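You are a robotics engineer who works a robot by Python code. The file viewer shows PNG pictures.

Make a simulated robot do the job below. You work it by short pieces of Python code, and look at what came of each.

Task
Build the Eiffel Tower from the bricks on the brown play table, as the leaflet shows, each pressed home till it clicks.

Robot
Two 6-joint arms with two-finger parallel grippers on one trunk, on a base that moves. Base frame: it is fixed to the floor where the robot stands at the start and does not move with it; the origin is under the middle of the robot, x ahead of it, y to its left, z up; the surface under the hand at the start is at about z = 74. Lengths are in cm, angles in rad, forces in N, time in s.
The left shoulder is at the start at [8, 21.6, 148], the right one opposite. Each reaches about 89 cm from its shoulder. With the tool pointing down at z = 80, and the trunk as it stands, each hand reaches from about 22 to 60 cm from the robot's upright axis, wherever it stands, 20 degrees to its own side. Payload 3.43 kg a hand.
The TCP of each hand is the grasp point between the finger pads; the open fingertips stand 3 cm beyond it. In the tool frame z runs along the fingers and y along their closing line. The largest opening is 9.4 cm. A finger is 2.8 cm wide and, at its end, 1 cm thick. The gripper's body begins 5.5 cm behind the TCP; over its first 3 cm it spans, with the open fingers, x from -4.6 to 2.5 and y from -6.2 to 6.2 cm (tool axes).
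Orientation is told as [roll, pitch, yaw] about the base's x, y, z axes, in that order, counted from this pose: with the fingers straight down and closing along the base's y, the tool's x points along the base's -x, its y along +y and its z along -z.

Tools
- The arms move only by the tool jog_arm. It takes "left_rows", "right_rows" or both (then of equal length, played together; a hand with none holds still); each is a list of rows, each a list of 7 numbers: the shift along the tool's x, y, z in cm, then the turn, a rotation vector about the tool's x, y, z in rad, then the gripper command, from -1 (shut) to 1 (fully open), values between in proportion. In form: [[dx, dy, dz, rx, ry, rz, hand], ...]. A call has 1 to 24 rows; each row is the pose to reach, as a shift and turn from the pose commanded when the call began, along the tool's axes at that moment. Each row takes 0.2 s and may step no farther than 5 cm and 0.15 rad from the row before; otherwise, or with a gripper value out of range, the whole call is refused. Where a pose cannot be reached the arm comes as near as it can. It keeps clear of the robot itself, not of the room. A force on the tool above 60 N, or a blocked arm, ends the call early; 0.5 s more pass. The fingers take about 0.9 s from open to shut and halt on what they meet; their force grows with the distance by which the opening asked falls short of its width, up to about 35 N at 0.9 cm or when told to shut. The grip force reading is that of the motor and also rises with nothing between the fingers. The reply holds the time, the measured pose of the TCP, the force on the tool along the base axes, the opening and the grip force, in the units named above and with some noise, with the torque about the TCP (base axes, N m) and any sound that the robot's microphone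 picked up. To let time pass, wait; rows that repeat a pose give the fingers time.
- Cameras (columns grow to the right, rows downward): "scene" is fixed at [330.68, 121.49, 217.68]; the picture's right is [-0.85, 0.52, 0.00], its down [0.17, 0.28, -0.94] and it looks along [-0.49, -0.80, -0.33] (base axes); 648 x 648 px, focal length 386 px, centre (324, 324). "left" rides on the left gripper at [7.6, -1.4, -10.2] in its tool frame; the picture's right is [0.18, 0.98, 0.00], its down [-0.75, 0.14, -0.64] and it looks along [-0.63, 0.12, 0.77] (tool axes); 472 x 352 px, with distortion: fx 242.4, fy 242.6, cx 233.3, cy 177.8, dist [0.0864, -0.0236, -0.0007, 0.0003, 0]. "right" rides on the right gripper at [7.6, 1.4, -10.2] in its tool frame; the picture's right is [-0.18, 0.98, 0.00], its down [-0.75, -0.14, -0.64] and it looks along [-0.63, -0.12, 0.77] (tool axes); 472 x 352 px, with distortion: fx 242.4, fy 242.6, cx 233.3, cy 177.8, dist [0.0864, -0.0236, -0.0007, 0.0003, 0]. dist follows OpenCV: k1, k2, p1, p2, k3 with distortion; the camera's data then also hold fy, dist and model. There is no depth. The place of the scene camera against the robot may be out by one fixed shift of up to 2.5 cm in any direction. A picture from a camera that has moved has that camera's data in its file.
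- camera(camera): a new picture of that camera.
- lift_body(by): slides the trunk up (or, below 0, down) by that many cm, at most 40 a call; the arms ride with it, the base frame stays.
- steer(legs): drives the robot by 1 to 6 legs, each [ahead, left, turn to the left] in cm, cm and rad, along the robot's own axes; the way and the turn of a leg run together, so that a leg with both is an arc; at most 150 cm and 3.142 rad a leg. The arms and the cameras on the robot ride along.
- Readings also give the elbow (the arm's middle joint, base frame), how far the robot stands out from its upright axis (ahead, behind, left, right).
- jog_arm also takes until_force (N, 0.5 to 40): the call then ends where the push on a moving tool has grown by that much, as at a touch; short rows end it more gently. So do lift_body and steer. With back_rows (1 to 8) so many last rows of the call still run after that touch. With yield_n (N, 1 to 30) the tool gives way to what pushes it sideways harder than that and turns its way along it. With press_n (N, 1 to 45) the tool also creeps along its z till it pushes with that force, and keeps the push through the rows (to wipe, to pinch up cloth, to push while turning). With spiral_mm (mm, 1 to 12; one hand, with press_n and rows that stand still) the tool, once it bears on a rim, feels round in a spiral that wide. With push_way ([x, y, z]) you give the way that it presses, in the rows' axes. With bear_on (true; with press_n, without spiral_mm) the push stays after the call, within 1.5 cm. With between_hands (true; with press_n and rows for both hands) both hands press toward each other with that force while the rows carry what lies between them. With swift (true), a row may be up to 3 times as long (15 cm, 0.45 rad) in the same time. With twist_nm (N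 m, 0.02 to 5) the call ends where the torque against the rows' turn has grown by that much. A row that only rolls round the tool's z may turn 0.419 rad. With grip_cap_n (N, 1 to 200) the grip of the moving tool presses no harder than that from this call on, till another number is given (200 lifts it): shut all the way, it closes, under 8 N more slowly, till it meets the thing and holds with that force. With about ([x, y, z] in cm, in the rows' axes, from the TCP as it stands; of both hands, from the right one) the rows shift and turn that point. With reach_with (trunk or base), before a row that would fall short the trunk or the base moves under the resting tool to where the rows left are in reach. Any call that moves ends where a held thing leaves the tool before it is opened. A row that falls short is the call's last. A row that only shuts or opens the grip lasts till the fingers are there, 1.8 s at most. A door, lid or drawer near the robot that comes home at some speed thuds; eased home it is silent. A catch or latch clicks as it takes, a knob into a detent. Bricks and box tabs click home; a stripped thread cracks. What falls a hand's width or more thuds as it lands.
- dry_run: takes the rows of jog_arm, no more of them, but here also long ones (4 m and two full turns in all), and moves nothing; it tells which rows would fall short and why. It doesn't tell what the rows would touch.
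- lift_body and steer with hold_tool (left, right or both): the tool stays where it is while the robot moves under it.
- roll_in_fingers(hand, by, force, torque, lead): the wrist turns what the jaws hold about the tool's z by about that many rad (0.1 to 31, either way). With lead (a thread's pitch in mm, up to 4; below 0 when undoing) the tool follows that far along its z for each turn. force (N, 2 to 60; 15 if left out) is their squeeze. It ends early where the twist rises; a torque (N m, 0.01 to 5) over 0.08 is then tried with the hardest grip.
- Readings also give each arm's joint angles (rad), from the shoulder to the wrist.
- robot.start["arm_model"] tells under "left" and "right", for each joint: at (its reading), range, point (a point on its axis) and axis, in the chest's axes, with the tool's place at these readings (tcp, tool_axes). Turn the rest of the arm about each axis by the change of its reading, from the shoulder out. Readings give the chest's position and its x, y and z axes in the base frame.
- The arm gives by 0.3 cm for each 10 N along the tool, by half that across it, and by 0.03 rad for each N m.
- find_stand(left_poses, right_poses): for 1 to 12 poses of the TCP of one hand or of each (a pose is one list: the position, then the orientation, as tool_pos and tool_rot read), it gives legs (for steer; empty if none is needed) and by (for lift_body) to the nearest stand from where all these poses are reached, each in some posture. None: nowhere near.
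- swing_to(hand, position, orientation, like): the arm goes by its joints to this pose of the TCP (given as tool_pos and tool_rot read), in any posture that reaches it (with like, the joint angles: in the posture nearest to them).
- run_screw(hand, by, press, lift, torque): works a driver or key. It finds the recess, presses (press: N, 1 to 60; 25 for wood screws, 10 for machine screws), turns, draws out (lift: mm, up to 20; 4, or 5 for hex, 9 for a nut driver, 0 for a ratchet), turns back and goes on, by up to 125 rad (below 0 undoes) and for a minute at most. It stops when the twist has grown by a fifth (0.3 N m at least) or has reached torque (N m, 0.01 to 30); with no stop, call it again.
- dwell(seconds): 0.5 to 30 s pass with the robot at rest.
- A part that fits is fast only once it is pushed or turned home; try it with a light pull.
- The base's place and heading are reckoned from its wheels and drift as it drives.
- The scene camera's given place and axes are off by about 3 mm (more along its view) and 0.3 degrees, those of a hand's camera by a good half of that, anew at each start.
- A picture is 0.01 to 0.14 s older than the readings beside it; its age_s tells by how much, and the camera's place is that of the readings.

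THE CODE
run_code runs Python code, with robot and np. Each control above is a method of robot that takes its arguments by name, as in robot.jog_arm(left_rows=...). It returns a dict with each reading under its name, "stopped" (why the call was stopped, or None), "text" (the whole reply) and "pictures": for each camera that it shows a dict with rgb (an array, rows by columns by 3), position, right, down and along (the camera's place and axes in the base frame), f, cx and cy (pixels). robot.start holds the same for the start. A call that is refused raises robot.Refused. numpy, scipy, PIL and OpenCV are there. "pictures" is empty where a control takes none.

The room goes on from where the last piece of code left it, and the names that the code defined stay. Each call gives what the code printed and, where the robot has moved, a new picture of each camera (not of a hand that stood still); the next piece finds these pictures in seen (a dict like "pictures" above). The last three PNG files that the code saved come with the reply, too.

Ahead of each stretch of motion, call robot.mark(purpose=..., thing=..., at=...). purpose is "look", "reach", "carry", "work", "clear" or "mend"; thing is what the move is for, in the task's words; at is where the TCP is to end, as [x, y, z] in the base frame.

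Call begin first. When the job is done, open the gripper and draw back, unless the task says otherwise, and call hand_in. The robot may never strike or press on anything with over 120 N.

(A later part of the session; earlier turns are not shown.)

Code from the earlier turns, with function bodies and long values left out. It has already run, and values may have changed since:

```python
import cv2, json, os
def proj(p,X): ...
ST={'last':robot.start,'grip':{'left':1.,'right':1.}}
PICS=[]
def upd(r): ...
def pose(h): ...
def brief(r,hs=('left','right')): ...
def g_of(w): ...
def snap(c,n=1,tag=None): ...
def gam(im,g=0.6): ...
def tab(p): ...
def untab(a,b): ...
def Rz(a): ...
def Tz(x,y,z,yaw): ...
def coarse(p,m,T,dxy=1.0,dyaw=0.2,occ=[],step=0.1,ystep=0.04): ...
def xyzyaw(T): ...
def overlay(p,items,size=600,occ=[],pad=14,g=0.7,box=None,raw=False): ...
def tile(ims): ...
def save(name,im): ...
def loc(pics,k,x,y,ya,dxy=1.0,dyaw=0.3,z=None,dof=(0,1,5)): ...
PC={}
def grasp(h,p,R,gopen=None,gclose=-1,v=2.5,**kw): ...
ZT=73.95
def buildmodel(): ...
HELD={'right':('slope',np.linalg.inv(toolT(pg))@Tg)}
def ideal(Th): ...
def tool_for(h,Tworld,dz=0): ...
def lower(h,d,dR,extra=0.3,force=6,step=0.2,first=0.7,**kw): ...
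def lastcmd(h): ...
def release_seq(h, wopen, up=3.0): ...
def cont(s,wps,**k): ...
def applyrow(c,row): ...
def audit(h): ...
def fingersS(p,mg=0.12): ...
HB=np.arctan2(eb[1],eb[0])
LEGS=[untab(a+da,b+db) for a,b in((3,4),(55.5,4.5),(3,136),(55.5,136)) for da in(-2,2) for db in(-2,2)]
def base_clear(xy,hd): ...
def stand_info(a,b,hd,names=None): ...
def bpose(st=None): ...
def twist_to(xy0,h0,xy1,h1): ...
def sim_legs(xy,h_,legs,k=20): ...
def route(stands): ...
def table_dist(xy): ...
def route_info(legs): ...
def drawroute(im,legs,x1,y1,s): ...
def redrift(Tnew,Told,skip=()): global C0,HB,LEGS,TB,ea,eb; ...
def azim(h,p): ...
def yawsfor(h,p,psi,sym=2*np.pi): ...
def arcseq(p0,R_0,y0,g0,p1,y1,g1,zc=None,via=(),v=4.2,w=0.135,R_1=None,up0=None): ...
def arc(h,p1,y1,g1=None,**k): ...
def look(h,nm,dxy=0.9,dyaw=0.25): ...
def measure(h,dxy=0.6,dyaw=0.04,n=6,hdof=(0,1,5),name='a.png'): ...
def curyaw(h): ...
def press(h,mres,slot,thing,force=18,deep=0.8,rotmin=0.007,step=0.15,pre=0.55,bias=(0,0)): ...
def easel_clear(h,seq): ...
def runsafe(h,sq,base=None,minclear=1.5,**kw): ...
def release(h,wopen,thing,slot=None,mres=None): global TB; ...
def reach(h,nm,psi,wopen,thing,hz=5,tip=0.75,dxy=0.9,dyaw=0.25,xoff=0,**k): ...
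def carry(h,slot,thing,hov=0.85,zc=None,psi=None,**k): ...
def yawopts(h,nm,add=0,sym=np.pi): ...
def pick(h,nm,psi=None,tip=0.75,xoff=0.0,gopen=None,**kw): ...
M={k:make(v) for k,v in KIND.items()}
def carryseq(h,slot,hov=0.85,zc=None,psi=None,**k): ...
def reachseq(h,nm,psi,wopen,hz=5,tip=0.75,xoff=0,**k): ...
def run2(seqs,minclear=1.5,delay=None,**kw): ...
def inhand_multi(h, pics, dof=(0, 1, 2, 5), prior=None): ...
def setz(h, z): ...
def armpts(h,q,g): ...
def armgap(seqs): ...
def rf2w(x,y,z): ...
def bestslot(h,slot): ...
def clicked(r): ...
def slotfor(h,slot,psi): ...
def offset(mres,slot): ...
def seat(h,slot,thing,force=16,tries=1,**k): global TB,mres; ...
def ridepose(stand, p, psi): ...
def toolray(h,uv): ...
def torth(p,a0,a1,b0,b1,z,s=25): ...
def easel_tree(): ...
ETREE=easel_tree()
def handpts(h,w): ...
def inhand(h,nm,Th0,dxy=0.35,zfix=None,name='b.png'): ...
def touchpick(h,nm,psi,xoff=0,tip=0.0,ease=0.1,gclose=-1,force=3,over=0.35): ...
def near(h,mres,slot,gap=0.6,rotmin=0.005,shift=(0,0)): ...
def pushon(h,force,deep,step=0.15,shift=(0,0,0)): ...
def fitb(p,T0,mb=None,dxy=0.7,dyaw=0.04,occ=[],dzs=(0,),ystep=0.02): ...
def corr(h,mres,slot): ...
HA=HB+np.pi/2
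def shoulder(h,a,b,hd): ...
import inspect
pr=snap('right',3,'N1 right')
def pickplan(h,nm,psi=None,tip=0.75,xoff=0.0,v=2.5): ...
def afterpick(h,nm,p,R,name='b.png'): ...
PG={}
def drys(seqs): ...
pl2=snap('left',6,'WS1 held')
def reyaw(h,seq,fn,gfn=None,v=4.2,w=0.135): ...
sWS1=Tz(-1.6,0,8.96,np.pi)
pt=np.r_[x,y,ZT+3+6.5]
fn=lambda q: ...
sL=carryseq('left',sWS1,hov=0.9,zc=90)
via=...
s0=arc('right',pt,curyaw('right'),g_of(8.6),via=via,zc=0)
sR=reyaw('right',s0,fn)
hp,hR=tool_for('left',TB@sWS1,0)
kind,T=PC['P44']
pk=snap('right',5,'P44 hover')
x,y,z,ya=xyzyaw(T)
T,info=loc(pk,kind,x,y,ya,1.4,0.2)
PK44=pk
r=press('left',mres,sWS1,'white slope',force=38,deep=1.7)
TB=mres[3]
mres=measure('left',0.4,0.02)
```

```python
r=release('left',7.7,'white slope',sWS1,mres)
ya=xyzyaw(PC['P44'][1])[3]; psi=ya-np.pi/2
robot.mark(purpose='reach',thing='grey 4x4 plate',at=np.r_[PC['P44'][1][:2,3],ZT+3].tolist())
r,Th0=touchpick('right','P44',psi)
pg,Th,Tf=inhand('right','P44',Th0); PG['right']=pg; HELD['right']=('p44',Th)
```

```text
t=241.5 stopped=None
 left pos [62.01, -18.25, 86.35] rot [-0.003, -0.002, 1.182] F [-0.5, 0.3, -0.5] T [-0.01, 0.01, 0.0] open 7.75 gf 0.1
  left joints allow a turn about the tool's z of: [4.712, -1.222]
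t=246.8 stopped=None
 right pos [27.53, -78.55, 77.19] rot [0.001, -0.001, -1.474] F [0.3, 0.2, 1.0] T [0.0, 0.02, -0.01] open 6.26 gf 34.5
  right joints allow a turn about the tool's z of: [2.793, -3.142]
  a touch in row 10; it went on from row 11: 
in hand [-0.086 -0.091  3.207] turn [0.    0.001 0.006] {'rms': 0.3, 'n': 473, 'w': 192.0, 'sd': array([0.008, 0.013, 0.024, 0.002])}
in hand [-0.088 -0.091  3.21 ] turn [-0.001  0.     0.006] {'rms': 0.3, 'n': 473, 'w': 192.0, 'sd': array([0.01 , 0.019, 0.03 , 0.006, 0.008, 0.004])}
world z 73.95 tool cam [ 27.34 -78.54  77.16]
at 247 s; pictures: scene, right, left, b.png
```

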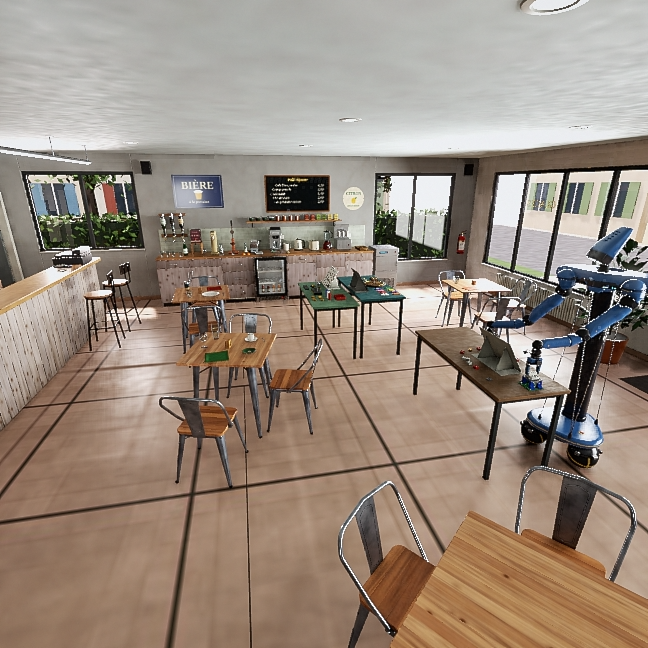

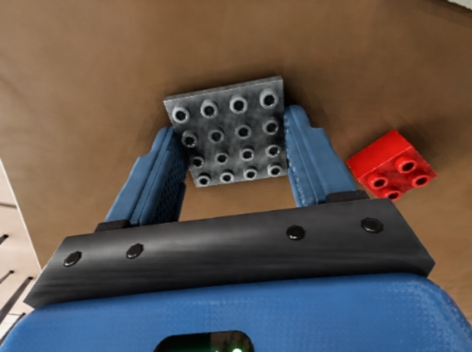

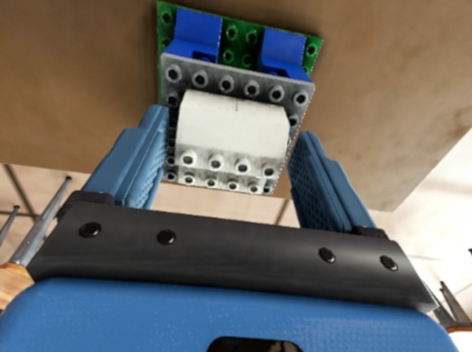

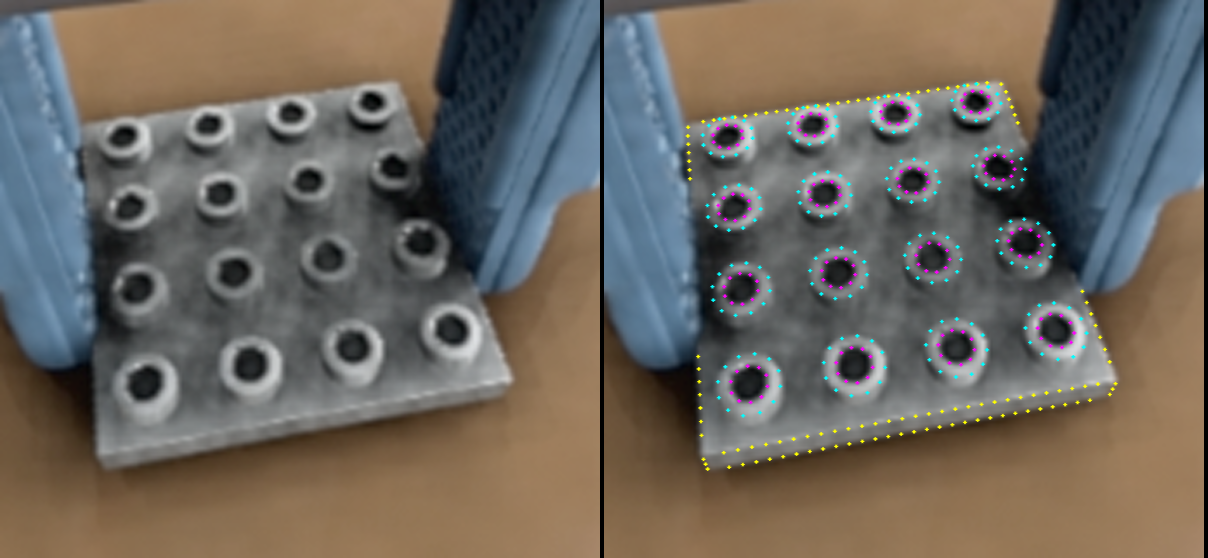

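```python
ims=[]
for nm,k,pp,ab,ya,dy in (('R3','b22',[PK44,pg],(23.7,80.5),0.7,0.8),('Or','round',[PK44],(31.7,83.5),0.4,0.8),('RR','round',[pr],(5.6,52),0.4,0.8)):
    x,y=untab(*ab)
    try:
        T,info=loc(pp,k,x,y,ya,1.3,dy); print(nm,xyzyaw(T).round(3),tab(T[:2,3]).round(1),info); PC[nm]=(k,T); ims.append(overlay(pp[0],[(M[k],T)],300,raw=True))
    except Exception as e: print(nm,'fail',e)
save('a.png',tile(ims[:2])); save('b.png',ims[2])
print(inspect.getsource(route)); print(HA,HB)
for k in ('WS2','R1','R2','P22'): print(k,tab(PC[k][1][:2,3]).round(1),xyzyaw(PC[k][1])[3].round(2))
print(tab(TB[:2,3]),[tab(L) for L in LEGS])
```

```text
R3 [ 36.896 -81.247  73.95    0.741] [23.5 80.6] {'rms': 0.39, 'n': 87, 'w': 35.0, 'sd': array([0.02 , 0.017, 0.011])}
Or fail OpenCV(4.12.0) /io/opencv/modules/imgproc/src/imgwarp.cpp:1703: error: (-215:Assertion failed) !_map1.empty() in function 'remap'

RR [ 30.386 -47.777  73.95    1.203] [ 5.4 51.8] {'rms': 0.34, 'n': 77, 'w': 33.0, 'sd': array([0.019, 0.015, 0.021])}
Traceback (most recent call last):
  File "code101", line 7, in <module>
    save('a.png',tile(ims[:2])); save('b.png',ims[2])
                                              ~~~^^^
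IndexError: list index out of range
at 247 s; pictures: a.png
```

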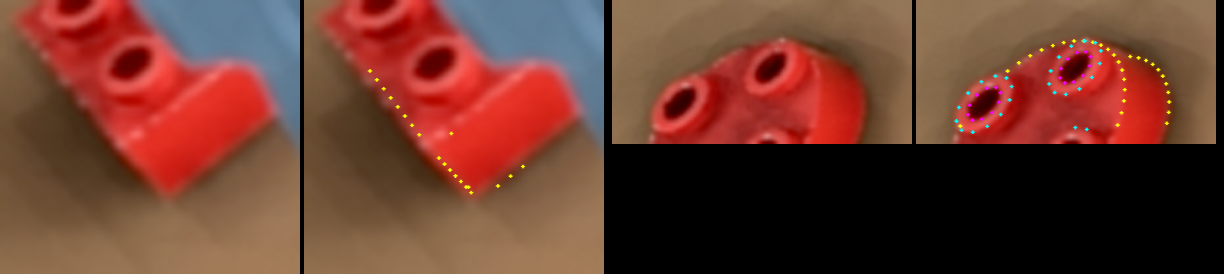

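```python
save('a.png',torth(PK44,18,40,74,92,ZT+2.3,s=30))
print(HA,HB)
for k in ('WS2','R1','R2','P22'): print(k,tab(PC[k][1][:2,3]).round(1),xyzyaw(PC[k][1])[3].round(2))
print(tab(TB[:2,3]),[tab(L) for L in LEGS])
```

```text
-0.35044197062893434 -1.9399208691287173
WS2 [47.  63.6] -2.73
R1 [48.3 46.4] -0.23
R2 [43.3 76. ] 0.31
P22 [49.2 26.7] -0.12
[24.37457368 11.14907234] [array([1., 2.]), array([1., 6.]), array([5., 2.]), array([5., 6.]), array([53.5,  2.5]), array([53.5,  6.5]), array([57.5,  2.5]), array([57.5,  6.5]), array([  1., 134.]), array([  1., 138.]), array([  5., 134.]), array([  5., 138.]), array([ 53.5, 134. ]), array([ 53.5, 138. ]), array([ 57.5, 134. ]), array([ 57.5, 138. ])]
at 247 s; pictures: a.png
```

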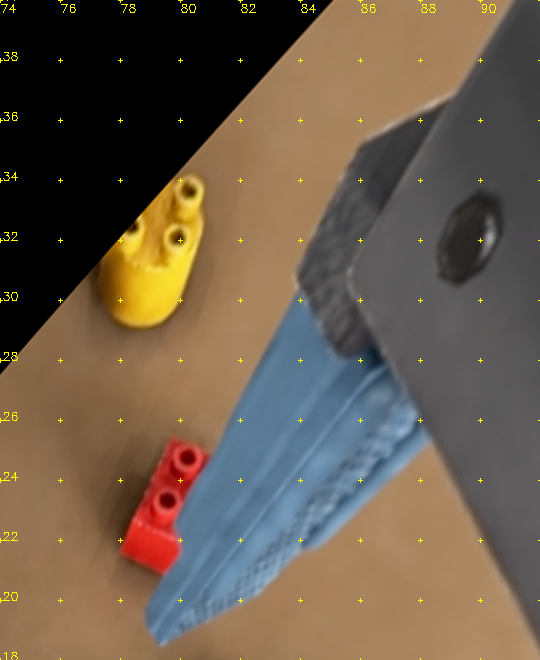

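```python
up=lambda im,s:cv2.resize(im,None,fx=s,fy=s,interpolation=cv2.INTER_CUBIC)
save('a.png',tile([up(PICS[i]['rgb'][::-1,::-1],1.8) for i in (1,2)]))
save('b.png',tile([up(PICS[i]['rgb'][::-1,::-1],1.8) for i in (6,13)]))
save('c.png',tile([up(PICS[i]['rgb'][::-1,::-1],1.8) for i in (0,3)]))
```

```text
at 247 s; pictures: a.png, b.png, c.png
```

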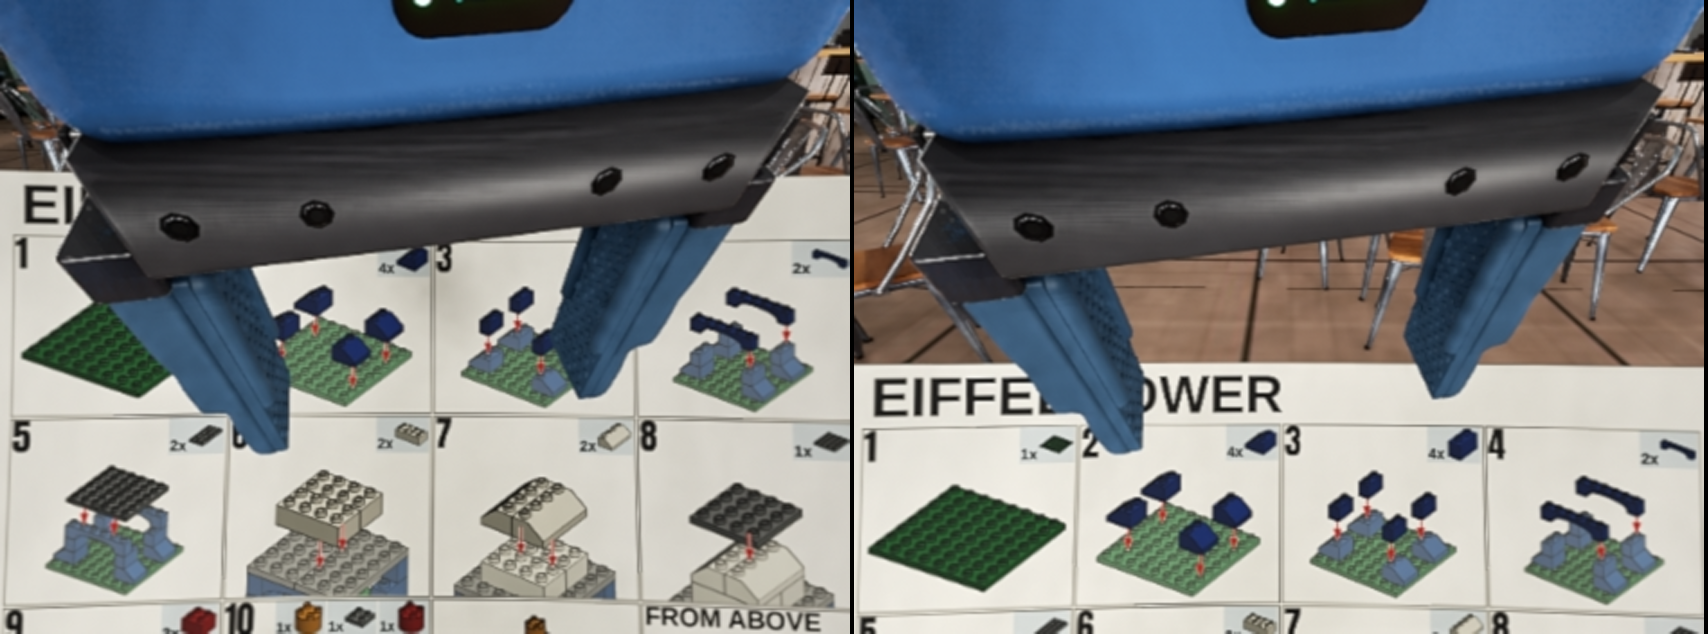

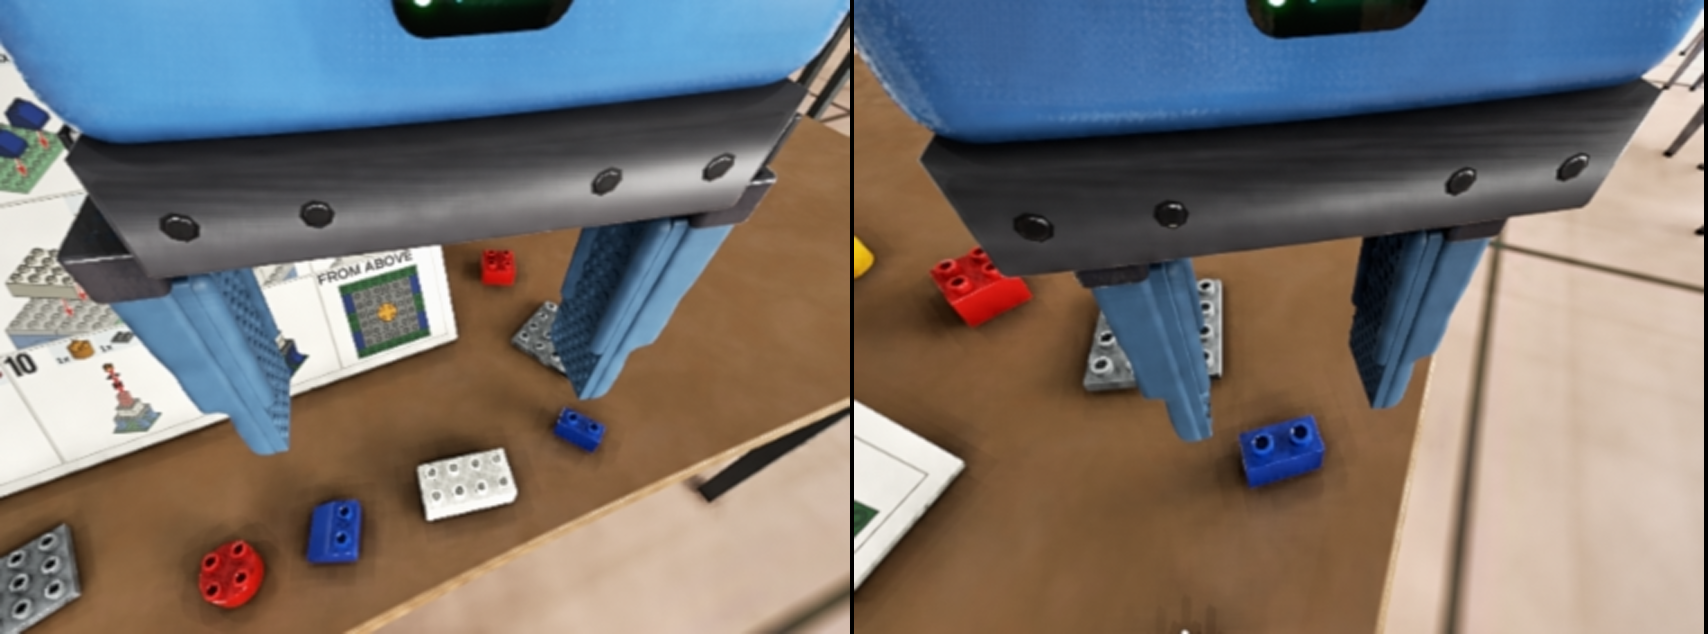

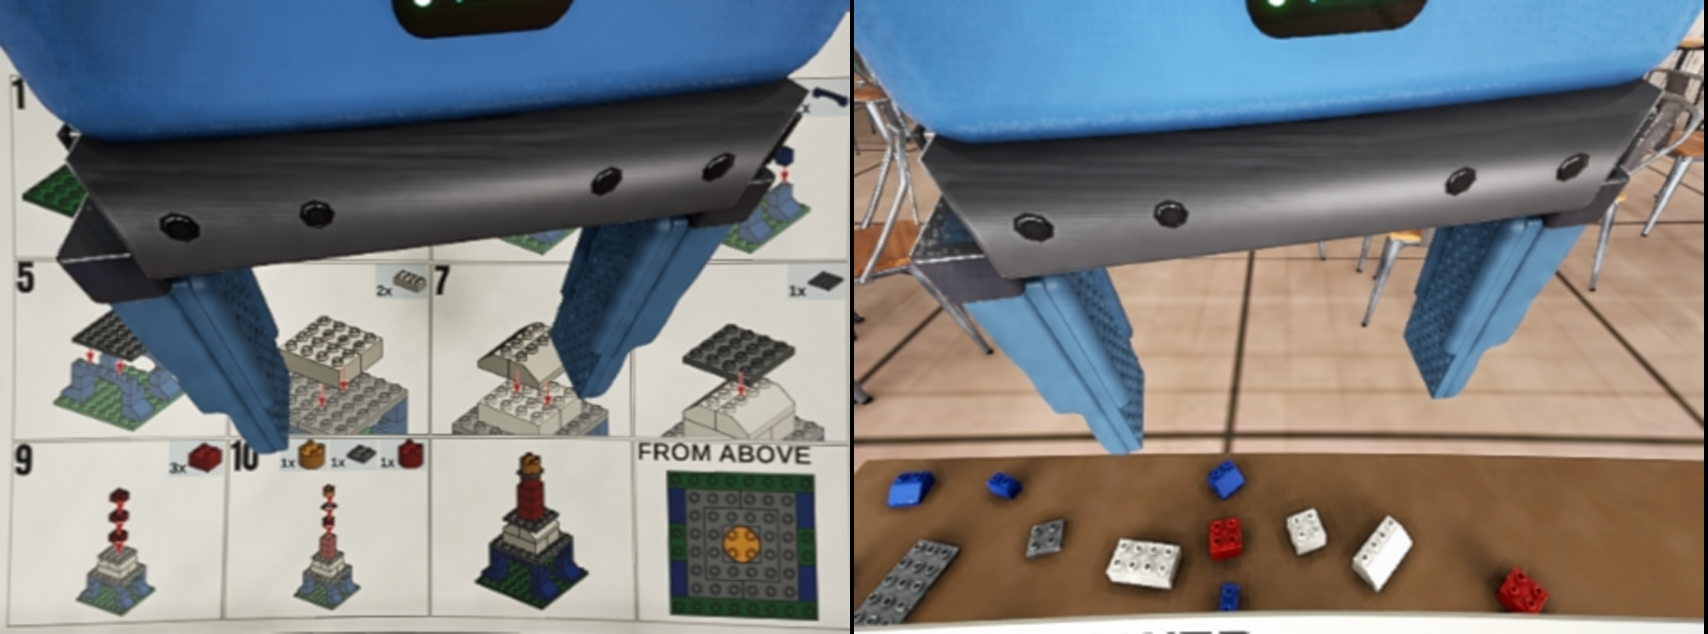

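```python
ps=snap('scene',12,'scene P44')
save('a.png',cv2.resize(gam(ps['rgb'][315:415,405:580],0.8),None,fx=8,fy=8,interpolation=cv2.INTER_CUBIC))
save('b.png',tile([cv2.resize(PICS[i]['rgb'][::-1,::-1],None,fx=1.8,fy=1.8,interpolation=cv2.INTER_CUBIC) for i in (5,58)]))
print(PK44['rgb'][135:150,435:450].reshape(-1,3).mean(0), PK44['rgb'][103:110,345:352].reshape(-1,3).mean(0))
```

```text
[234.97777778 188.19555556  21.47111111] [188.30612245  15.7755102    9.81632653]
at 247 s; pictures: a.png, b.png
```

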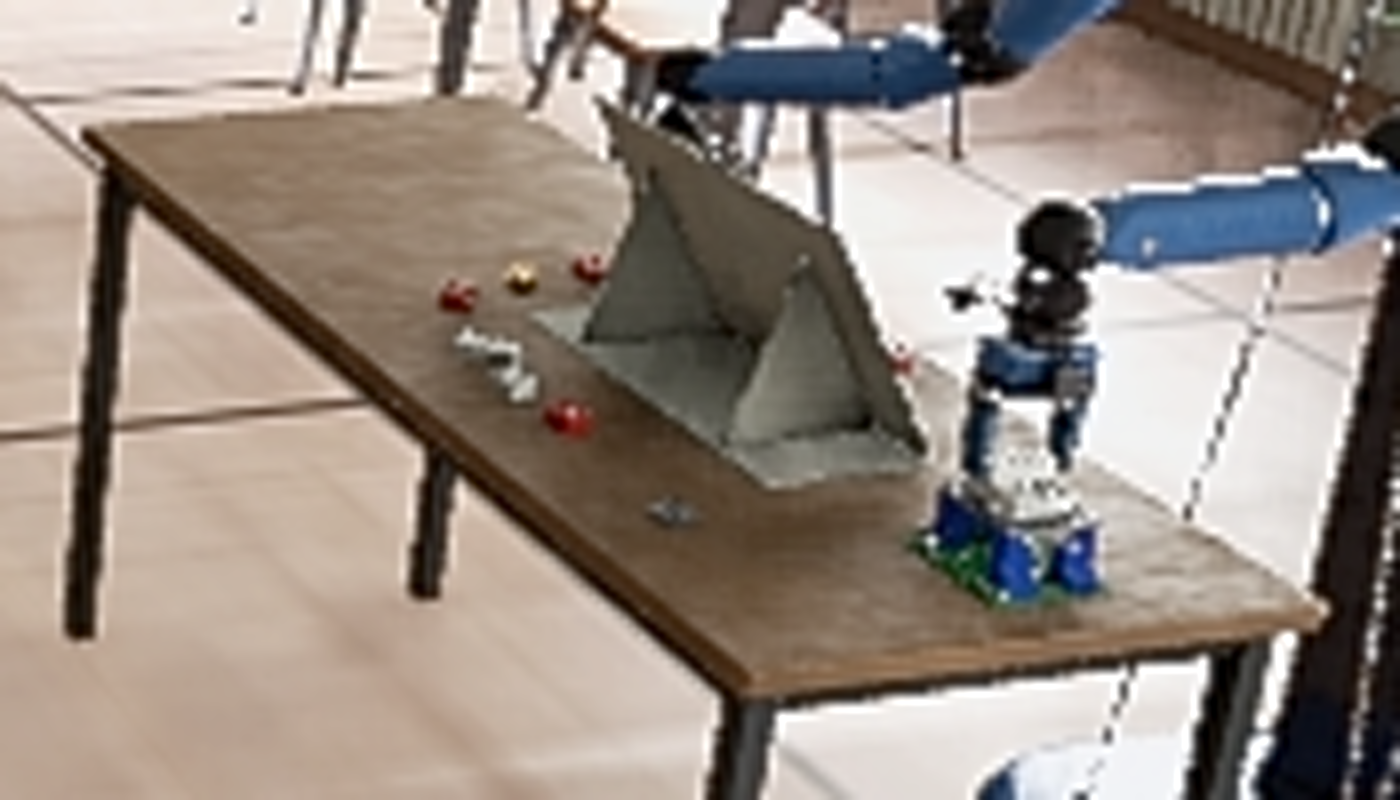

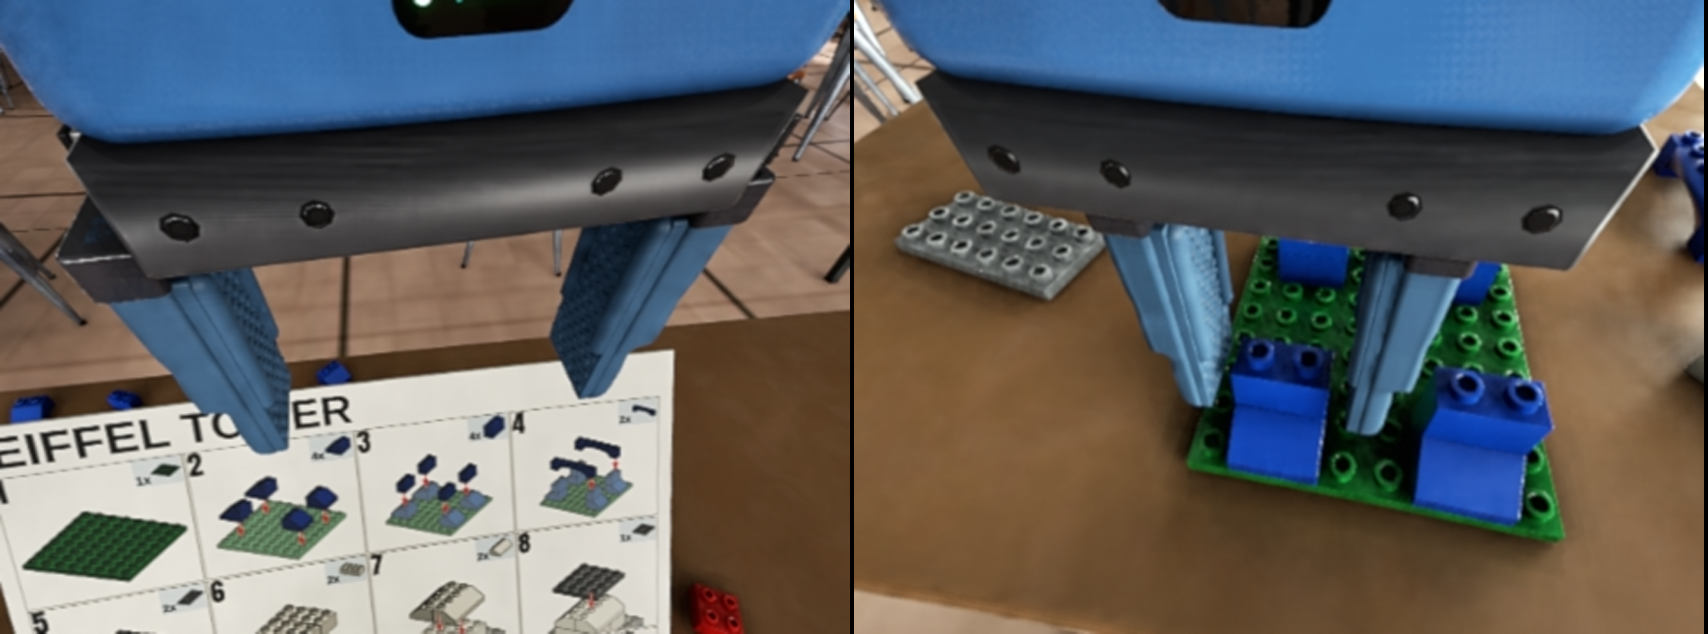

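```python
PC['Or']=('round',Tz(*untab(33.0,79.3),ZT,0.94))
HA=HB+np.pi/2; d2r=np.pi/180
CH=[np.array([95,-73.]),np.array([67,-106.])]
def chairgap(tr):
    best=99
    for xy,hd in tr:
        Rb=Rz(hd)[:2,:2]
        for c in CH:
            q=Rb.T@(untab(*c)-xy)
            best=min(best,min(np.linalg.norm(q-w)-13 for w in np.array([[12,20],[12,-20],[-21,0.]])),np.linalg.norm(q)-30)
    return best
def simroute(st,hands):
    legs=route(st); xy,h_=bpose(); tr=sim_legs(xy,h_,legs)
    cl=[base_clear(*t) for t in tr]
    print('legs',np.round(legs,2).tolist(),'leg clear',[round(min(cl[i*20:i*20+20]),1) for i in range(len(legs))],'end %.1f'%cl[-1],'chair %.1f'%chairgap(tr),'axis-table %.1f'%min(table_dist(t[0]) for t in tr))
    for nm,(q,z) in hands.items():
        P=np.array([tab(t[0]+Rz(t[1])[:2,:2]@q) for t in tr])
        de=min(ETREE.query(np.r_[p_,z_])[0] for p_ in P for z_ in (z-3,z+6,z+15)); db=np.linalg.norm(P-tab(TB[:2,3]),axis=1).min()
        print(' ',nm,'easel %.1f build %.1f'%(de,db),P[::5].round(0).tolist()+[P[-1].round(0).tolist()])
    return legs
hands={'L':(np.array([37,30.]),90.5),'R':(np.array([37,-27.]),90)}
for mid in ((29,-42),(32,-44),(35,-44),(38,-42)):
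    for dh in (0,-8):
        simroute([(*mid,HB+dh*d2r),(86.5,14,HA-np.pi-6*d2r)],hands)
```

```text
legs [[18.07, 103.97, -2.0], [-5.93, 90.29, -1.68]] leg clear [np.float64(6.4), np.float64(2.3)] end 4.7 chair 17.4 axis-table 23.9
  L easel 14.3 build 36.4 [[-7.0, -22.0], [12.0, -31.0], [32.0, -30.0], [50.0, -19.0], [60.0, -3.0], [64.0, 10.0], [62.0, 23.0], [55.0, 34.0], [47.0, 40.0]]
  R easel 11.1 build 24.3 [[12.0, 32.0], [2.0, 25.0], [-3.0, 15.0], [-2.0, 3.0], [4.0, -8.0], [14.0, -18.0], [28.0, -23.0], [42.0, -22.0], [53.0, -17.0]]
legs [[11.06, 107.74, -2.14], [-11.98, 87.92, -1.54]] leg clear [np.float64(8.7), np.float64(0.6)] end 4.7 chair 19.1 axis-table 22.6
  L easel 14.3 build 31.7 [[-7.0, -22.0], [11.0, -30.0], [31.0, -28.0], [47.0, -16.0], [55.0, 1.0], [59.0, 12.0], [58.0, 23.0], [53.0, 33.0], [47.0, 40.0]]
  R easel 11.5 build 24.8 [[11.0, 32.0], [-1.0, 26.0], [-8.0, 14.0], [-8.0, 1.0], [-1.0, -12.0], [12.0, -21.0], [26.0, -24.0], [42.0, -22.0], [53.0, -17.0]]
legs [[19.79, 107.89, -2.0], [-1.91, 89.7, -1.68]] leg clear [np.float64(6.4), np.float64(3.2)] end 4.7 chair 15.6 axis-table 25.0
  L easel 14.3 build 36.4 [[-7.0, -22.0], [12.0, -32.0], [34.0, -32.0], [52.0, -21.0], [63.0, -5.0], [66.0, 9.0], [64.0, 23.0], [56.0, 34.0], [47.0, 40.0]]
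  R easel 11.1 build 24.1 [[12.0, 32.0], [2.0, 24.0], [-2.0, 13.0], [-0.0, 1.0], [7.0, -9.0], [16.0, -19.0], [29.0, -23.0], [43.0, -22.0], [53.0, -17.0]]
legs [[12.54, 111.88, -2.14], [-8.0, 87.62, -1.54]] leg clear [np.float64(8.7), np.float64(1.9)] end 4.7 chair 17.4 axis-table 23.7
  L easel 14.3 build 35.3 [[-7.0, -22.0], [12.0, -31.0], [32.0, -30.0], [49.0, -18.0], [58.0, -1.0], [61.0, 11.0], [60.0, 23.0], [54.0, 33.0], [47.0, 40.0]]
  R easel 11.5 build 24.6 [[11.0, 32.0], [-0.0, 24.0], [-7.0, 12.0], [-6.0, -2.0], [2.0, -13.0], [14.0, -22.0], [28.0, -25.0], [42.0, -22.0], [53.0, -17.0]]
legs [[22.79, 109.82, -2.0], [0.61, 87.44, -1.68]] leg clear [np.float64(5.6), np.float64(3.7)] end 4.7 chair 15.1 axis-table 25.6
  L easel 14.3 build 36.4 [[-7.0, -22.0], [13.0, -33.0], [35.0, -33.0], [55.0, -22.0], [66.0, -4.0], [69.0, 9.0], [65.0, 23.0], [56.0, 34.0], [47.0, 40.0]]
  R easel 11.0 build 23.9 [[12.0, 31.0], [3.0, 23.0], [-0.0, 12.0], [2.0, 0.0], [9.0, -9.0], [19.0, -18.0], [31.0, -22.0], [43.0, -21.0], [53.0, -17.0]]
legs [[15.47, 114.07, -2.14], [-5.39, 85.58, -1.54]] leg clear [np.float64(8.1), np.float64(2.5)] end 4.7 chair 16.5 axis-table 24.2
  L easel 14.3 build 36.4 [[-7.0, -22.0], [12.0, -32.0], [34.0, -31.0], [51.0, -18.0], [61.0, -1.0], [63.0, 11.0], [61.0, 23.0], [54.0, 34.0], [47.0, 40.0]]
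  R easel 11.5 build 24.4 [[11.0, 32.0], [0.0, 24.0], [-5.0, 11.0], [-3.0, -2.0], [5.0, -13.0], [16.0, -21.0], [29.0, -24.0], [43.0, -22.0], [53.0, -17.0]]
legs [[27.07, 109.75, -2.0], [1.61, 83.5, -1.68]] leg clear [np.float64(4.0), np.float64(3.7)] end 4.7 chair 15.6 axis-table 25.6
  L easel 14.3 build 36.4 [[-7.0, -23.0], [14.0, -33.0], [38.0, -32.0], [58.0, -21.0], [69.0, -2.0], [70.0, 11.0], [66.0, 25.0], [57.0, 35.0], [47.0, 40.0]]
  R easel 10.9 build 21.0 [[12.0, 31.0], [5.0, 23.0], [2.0, 12.0], [5.0, 2.0], [12.0, -7.0], [20.0, -16.0], [32.0, -21.0], [44.0, -20.0], [53.0, -17.0]]
legs [[19.86, 114.3, -2.14], [-4.14, 81.79, -1.54]] leg clear [np.float64(6.7), np.float64(2.6)] end 4.7 chair 17.0 axis-table 24.3
  L easel 14.3 build 36.4 [[-7.0, -22.0], [14.0, -32.0], [36.0, -30.0], [54.0, -17.0], [63.0, 1.0], [65.0, 13.0], [62.0, 25.0], [55.0, 35.0], [47.0, 40.0]]
  R easel 11.3 build 24.2 [[11.0, 32.0], [2.0, 23.0], [-3.0, 11.0], [-0.0, -1.0], [8.0, -11.0], [18.0, -19.0], [30.0, -23.0], [43.0, -21.0], [53.0, -17.0]]
at 247 s; pictures: none, as the robot has not moved
```

```python
F=(86.8,14,HA-np.pi-6*d2r); res=[]
xy0,h0=bpose()
for a in range(20,62,3):
    for b in range(-58,-38,2):
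        for dh in range(-20,21,4):
            legs=route([(a,b,HB+dh*d2r),F]); tr=sim_legs(xy0,h0,legs,k=12); cl=np.array([base_clear(*t) for t in tr])
            res.append((min(cl[:12].min()-1,cl[12:21].min()-2.0,cl[21:].min()+2.5,chairgap(tr)-5),a,b,dh,cl[:12].min().round(1),cl[12:].round(1).tolist(),round(chairgap(tr),1)))
res.sort(key=lambda t:-t[0])
for t in res[:6]: print(t)
```

```text
(np.float64(4.661959510203317), 20, -52, 16, np.float64(7.8), [28.3, 29.3, 25.1, 21.0, 17.2, 13.8, 10.9, 8.5, 6.7, 5.6, 5.2, 5.0], np.float64(9.7))
(np.float64(4.653604982981545), 20, -50, 20, np.float64(5.9), [25.7, 29.2, 25.2, 21.3, 17.6, 14.2, 11.3, 8.9, 7.1, 5.9, 5.3, 5.0], np.float64(9.7))
(np.float64(4.610346743043763), 23, -52, 16, np.float64(6.8), [28.6, 29.0, 25.0, 21.1, 17.5, 14.2, 11.3, 8.9, 7.1, 5.9, 5.4, 5.0], np.float64(9.6))
(np.float64(4.597906740700569), 23, -50, 16, np.float64(6.2), [26.7, 27.2, 23.3, 19.6, 16.2, 13.1, 10.4, 8.2, 6.6, 5.6, 5.2, 5.0], np.float64(10.7))
(np.float64(4.572394794842118), 29, -50, 12, np.float64(5.6), [28.4, 25.2, 21.7, 18.4, 15.3, 12.5, 10.1, 8.1, 6.6, 5.7, 5.3, 5.0], np.float64(9.8))
(np.float64(4.55355032119758), 38, -50, 4, np.float64(5.7), [25.6, 22.5, 19.4, 16.6, 13.9, 11.5, 9.5, 7.8, 6.6, 5.7, 5.4, 5.0], np.float64(10.3))
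at 247 s; pictures: none, as the robot has not moved
```

```python
hands={'L':(np.array([37.5,30.]),90.0),'R':(np.array([27,-47.5]),87)}
M1=(24,-44,HB-4*d2r); M2=(91,-8,HB-68*d2r)
legs=simroute([M1,M2,F],hands)
pRr=rf2w(27,-47.5,87); pLr=rf2w(37.5,30,90)
sR=arc('right',pRr,-0.98,via=[np.r_[pose('right')[0][:2],84.5],np.r_[untab(11,70),86.5]],zc=0)
sL=arc('left',pLr,0.35,g_of(8.4),zc=91)
print(tab(pRr),tab(pLr),drys({'left':sL,'right':sR}),easel_clear('right',sR))
print([(p.round(1).tolist()) for p,R,g in sL])
```

```text
legs [[8.3, 104.43, -2.07], [-10.81, 79.43, -1.12], [7.29, 21.41, -0.49]] leg clear [np.float64(9.5), np.float64(7.9), np.float64(5.0)] end 5.0 chair 14.8 axis-table 27.3
  L easel 13.9 build 31.2 [[-7.0, -22.0], [10.0, -30.0], [29.0, -28.0], [44.0, -18.0], [53.0, -3.0], [61.0, 5.0], [66.0, 14.0], [68.0, 25.0], [67.0, 34.0], [62.0, 37.0], [56.0, 38.0], [51.0, 40.0], [46.0, 40.0]]
  R easel 12.6 build 46.5 [[8.0, 55.0], [-15.0, 44.0], [-30.0, 24.0], [-32.0, -1.0], [-22.0, -23.0], [-6.0, -35.0], [12.0, -43.0], [32.0, -45.0], [49.0, -42.0], [54.0, -41.0], [58.0, -40.0], [62.0, -38.0], [65.0, -36.0]]
[13.24632648 55.35717702] [ -9.45150814 -19.48471168] every row is in reach (6.7, 8, 103)
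[[62.1, -18.3, 88.2], [61.0, -16.0, 90.6], [59.4, -12.5, 91.0], [57.7, -8.9, 91.0], [56.1, -5.4, 91.0], [54.4, -1.9, 91.0], [52.8, 1.6, 91.0], [51.1, 5.2, 91.0], [49.5, 8.7, 91.0], [47.8, 12.2, 91.0], [46.2, 15.7, 91.0], [44.5, 19.3, 91.0], [42.8, 22.8, 90.8], [42.3, 24.0, 90.0]]
at 247 s; pictures: scene
```

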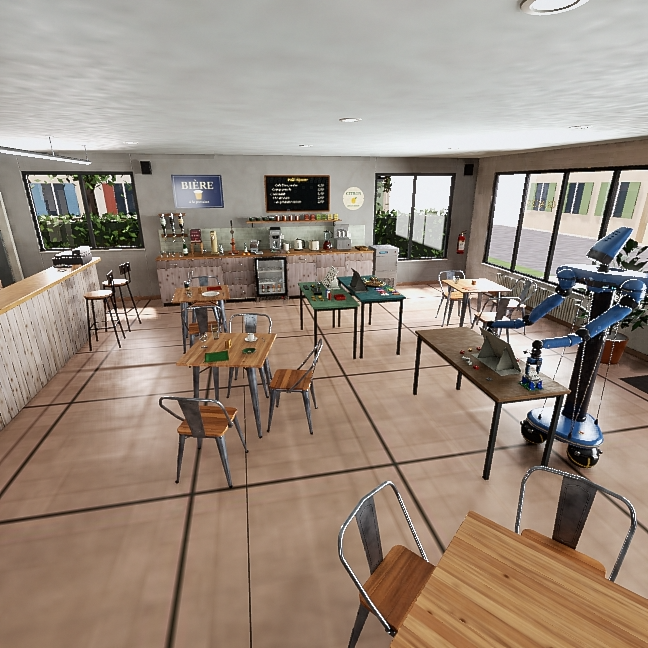

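```python
def liftarc(h,dz,p1,y1,g1=None,**k):
    p0,Rs=pose(h); g0=ST['grip'][h]; pu=p0+[0,0,dz]
    n=int(np.ceil(dz/3.2)); s=[(p0+[0,0,dz*(i+1)/n],Rs,g0) for i in range(n)]
    return s+arcseq(pu,Rs,curyaw(h),g0,p1,y1,g0 if g1 is None else g1,**k)
sL=liftarc('left',2.8,pLr,0.35,g_of(8.4),zc=90.8)
robot.mark(purpose='carry',thing='grey 4x4 plate',at=pRr.tolist())
r=run2({'left':sL,'right':sR})
legs=route([M1]); print(legs)
robot.mark(purpose='carry',thing='grey 4x4 plate',at=np.r_[untab(-22,-23),87].tolist())
r=upd(robot.steer(legs=[list(map(float,l)) for l in legs])); brief(r); print(bpose(),tab(bpose()[0]),np.degrees(bpose()[1]-HB))
```

```text
left rows 14 ik 0.0 [1.22 1.04 0.5  2.86 0.05 1.24] easel (8.4, 0, 112)
right rows 9 ik 0.0 [0.46 1.06 0.63 2.86 0.17 2.88] easel (6.7, 8, 103)
hands apart 62.4
t=250.2 stopped=None
 left pos [42.55, 24.11, 90.14] rot [0.001, 0.003, 0.347] F [0.0, -0.7, -0.7] T [-0.03, -0.02, 0.02] open 8.41 gf 0.0
 right pos [36.28, -53.81, 86.81] rot [0.001, -0.003, -0.982] F [0.0, 0.0, -0.2] T [0.01, -0.01, 0.04] open 6.26 gf 34.8
  left joints allow a turn about the tool's z of: [2.967, -2.967]
  right joints allow a turn about the tool's z of: [2.793, -2.967]
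[[8.30094898900515, 104.42786751024845, -2.0697340392084906]]
t=256.3 stopped=None
 left pos [94.97, -10.42, 90.09] rot [0.003, 0.003, -1.715] F [-0.1, -1.0, -0.2] T [-0.01, 0.02, 0.01] open 8.41 gf 0.0
 right pos [29.06, 31.78, 86.93] rot [0.002, 0.001, -3.044] F [0.5, 0.1, 0.5] T [0.02, -0.02, -0.01] open 6.26 gf 35.0
  cut short: leg 1
(array([83.02, 36.26]), -2.0) [ 24.14879699 -45.591462  ] -3.442280635738631
at 256 s; pictures: scene, right, left
```

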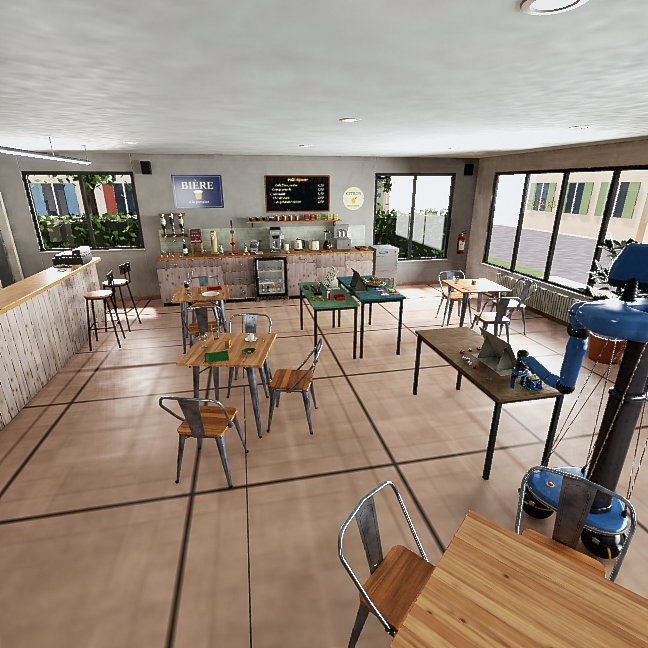

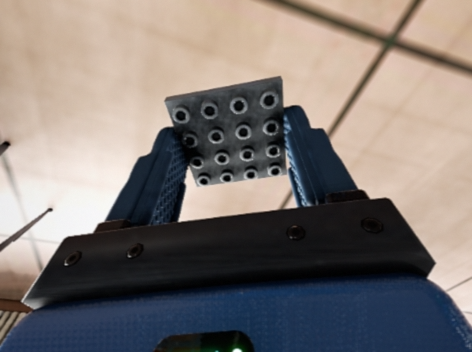

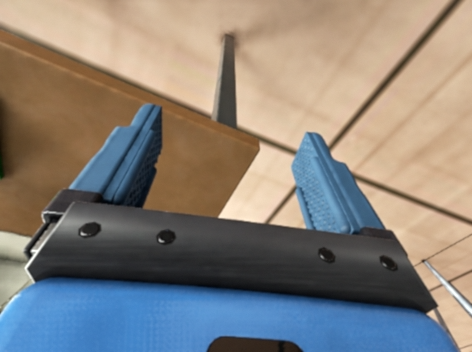

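```python
pm_=snap('left',4,'M1 left'); ps=snap('scene',4,'M1 scene')
save('a.png',torth(pm_,20,70,-8,24,ZT,s=18))
im=cv2.resize(gam(pm_['rgb'],0.8),None,fx=2,fy=2,interpolation=cv2.INTER_CUBIC)
P=np.array([np.r_[untab(a,b),z] for a,b,z in [(59,0,ZT),(50,0,ZT),(40,0,ZT),(30,0,ZT),(59,10,ZT),(59,20,ZT),(55.5,4.5,0),(53.5,2.5,40),(57.5,2.5,40),(36.5,30.45,ZT)]])
for u,v in proj(pm_,P): cv2.drawMarker(im,(int(u*2+.5),int(v*2+.5)),(255,0,255),cv2.MARKER_CROSS,12,1)
save('b.png',im[::-1,::-1])
im=cv2.resize(gam(ps['rgb'][400:648,400:648],0.8),None,fx=3.5,fy=3.5,interpolation=cv2.INTER_CUBIC)
xy,hd=bpose()
P=np.array([np.r_[untab(a,b),z] for a,b,z in [(95,-73,0),(67,-106,0),(55.5,4.5,0),(3,4,0)]]+[np.r_[xy+Rz(hd)[:2,:2]@w,12] for w in np.array([[12,20],[12,-20],[-21,0.]])])
for u,v in proj(ps,P): cv2.drawMarker(im,(int((u-400+.5)*3.5),int((v-400+.5)*3.5)),(255,0,255),cv2.MARKER_CROSS,12,2)
save('c.png',im); print(ST['last']['stands out'])
```

```text
[42.4, 37.3, 35.9, 52.8]
at 256 s; pictures: a.png, b.png, c.png
```

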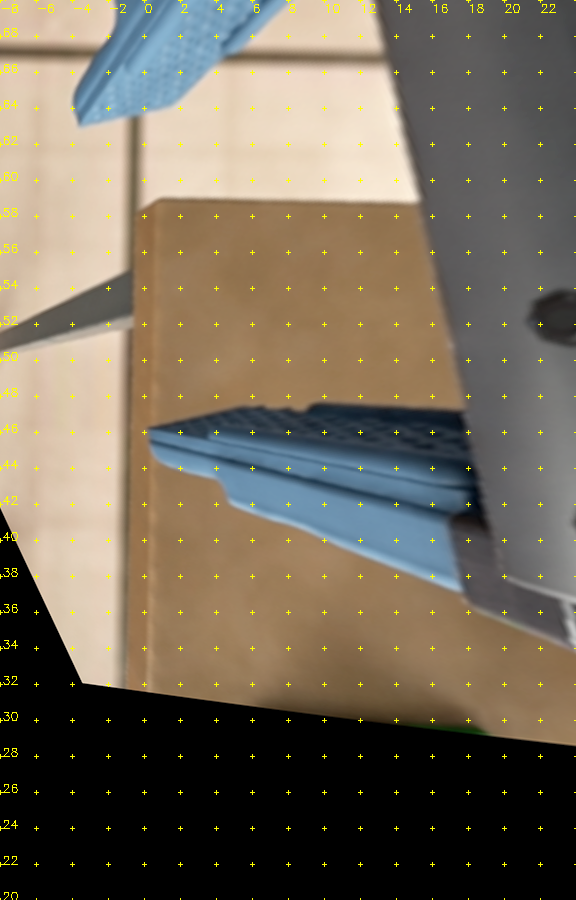

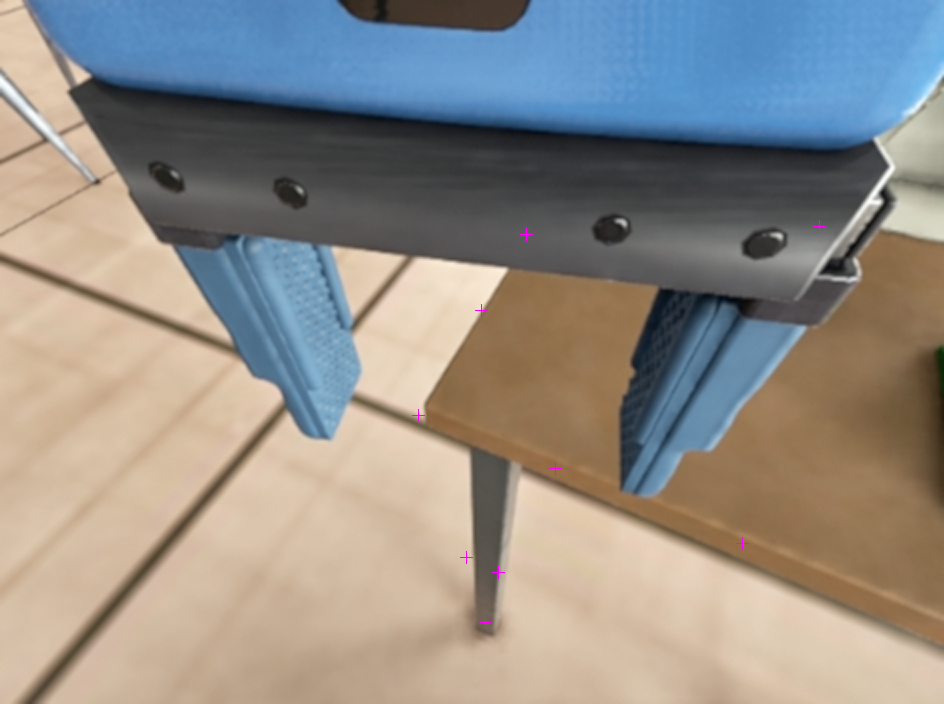

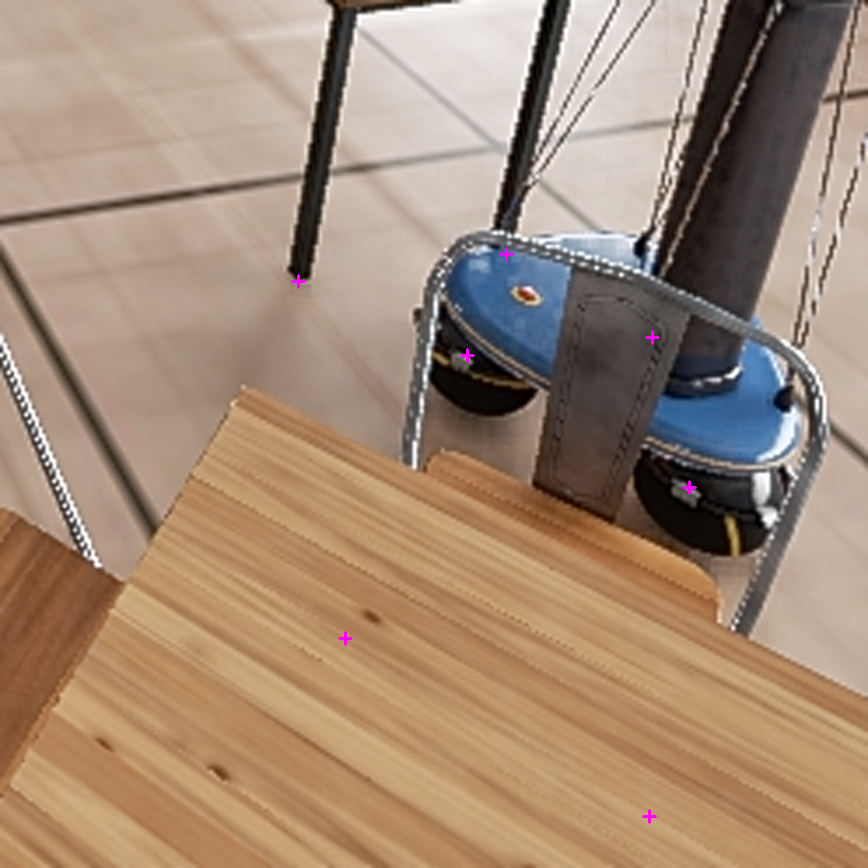

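```python
def shiftframe(ab_old,ab_new,dyaw,skip=()):
    global HA
    c0=untab(*ab_old); c1=untab(*ab_new); D=Tz(*c1,0,dyaw)@np.linalg.inv(Tz(*c0,0,0)); Tn=D@TB
    redrift(Tn,TB.copy(),skip); HA=HB+np.pi/2
shiftframe((59,0),(59,0.6),-0.014)
M2=(91,-8,HB-68*d2r); F=(86.5,14,HA-np.pi-6*d2r)
legs=simroute([M2,F],hands)
robot.mark(purpose='carry',thing='grey 4x4 plate',at=np.r_[untab(65,-36),87].tolist())
r=upd(robot.steer(legs=[list(map(float,l)) for l in legs])); brief(r); print(bpose(),tab(bpose()[0]),np.degrees(bpose()[1]-HB))
```

```text
legs [[-8.73, 81.2, -1.14], [7.59, 21.37, -0.49]] leg clear [np.float64(8.5), np.float64(4.6)] end 4.6 chair 13.9 axis-table 27.0
  L easel 13.6 build 33.6 [[54.0, -5.0], [61.0, 3.0], [66.0, 13.0], [68.0, 25.0], [66.0, 34.0], [61.0, 37.0], [56.0, 39.0], [51.0, 40.0], [46.0, 40.0]]
  R easel 67.8 build 55.6 [[-22.0, -24.0], [-6.0, -36.0], [12.0, -43.0], [32.0, -45.0], [49.0, -42.0], [53.0, -41.0], [58.0, -40.0], [62.0, -38.0], [65.0, -36.0]]
t=267.1 stopped=stopped in leg 2: the robot was blocked (the scanner: something stands in the base's way); the commanded pose is now the measured one
 left pos [72.1, -51.41, 90.16] rot [0.002, 0.004, 2.948] F [-0.9, 0.0, 0.5] T [0.0, 0.05, -0.01] open 8.41 gf 0.1
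 right pos [117.55, 12.28, 86.91] rot [0.001, 0.0, 1.616] F [0.5, -1.3, 0.9] T [-0.02, 0.01, 0.02] open 6.26 gf 34.8
  stops so far: 1
  stopped in leg 2: the robot was blocked (the scanner: something stands in the base's way); the commanded pose is now the measured one
(array([119.3 , -42.03]), 2.663) [86.4216864  13.35282974] 264.5300801469474
at 267 s; pictures: scene, right, left
```

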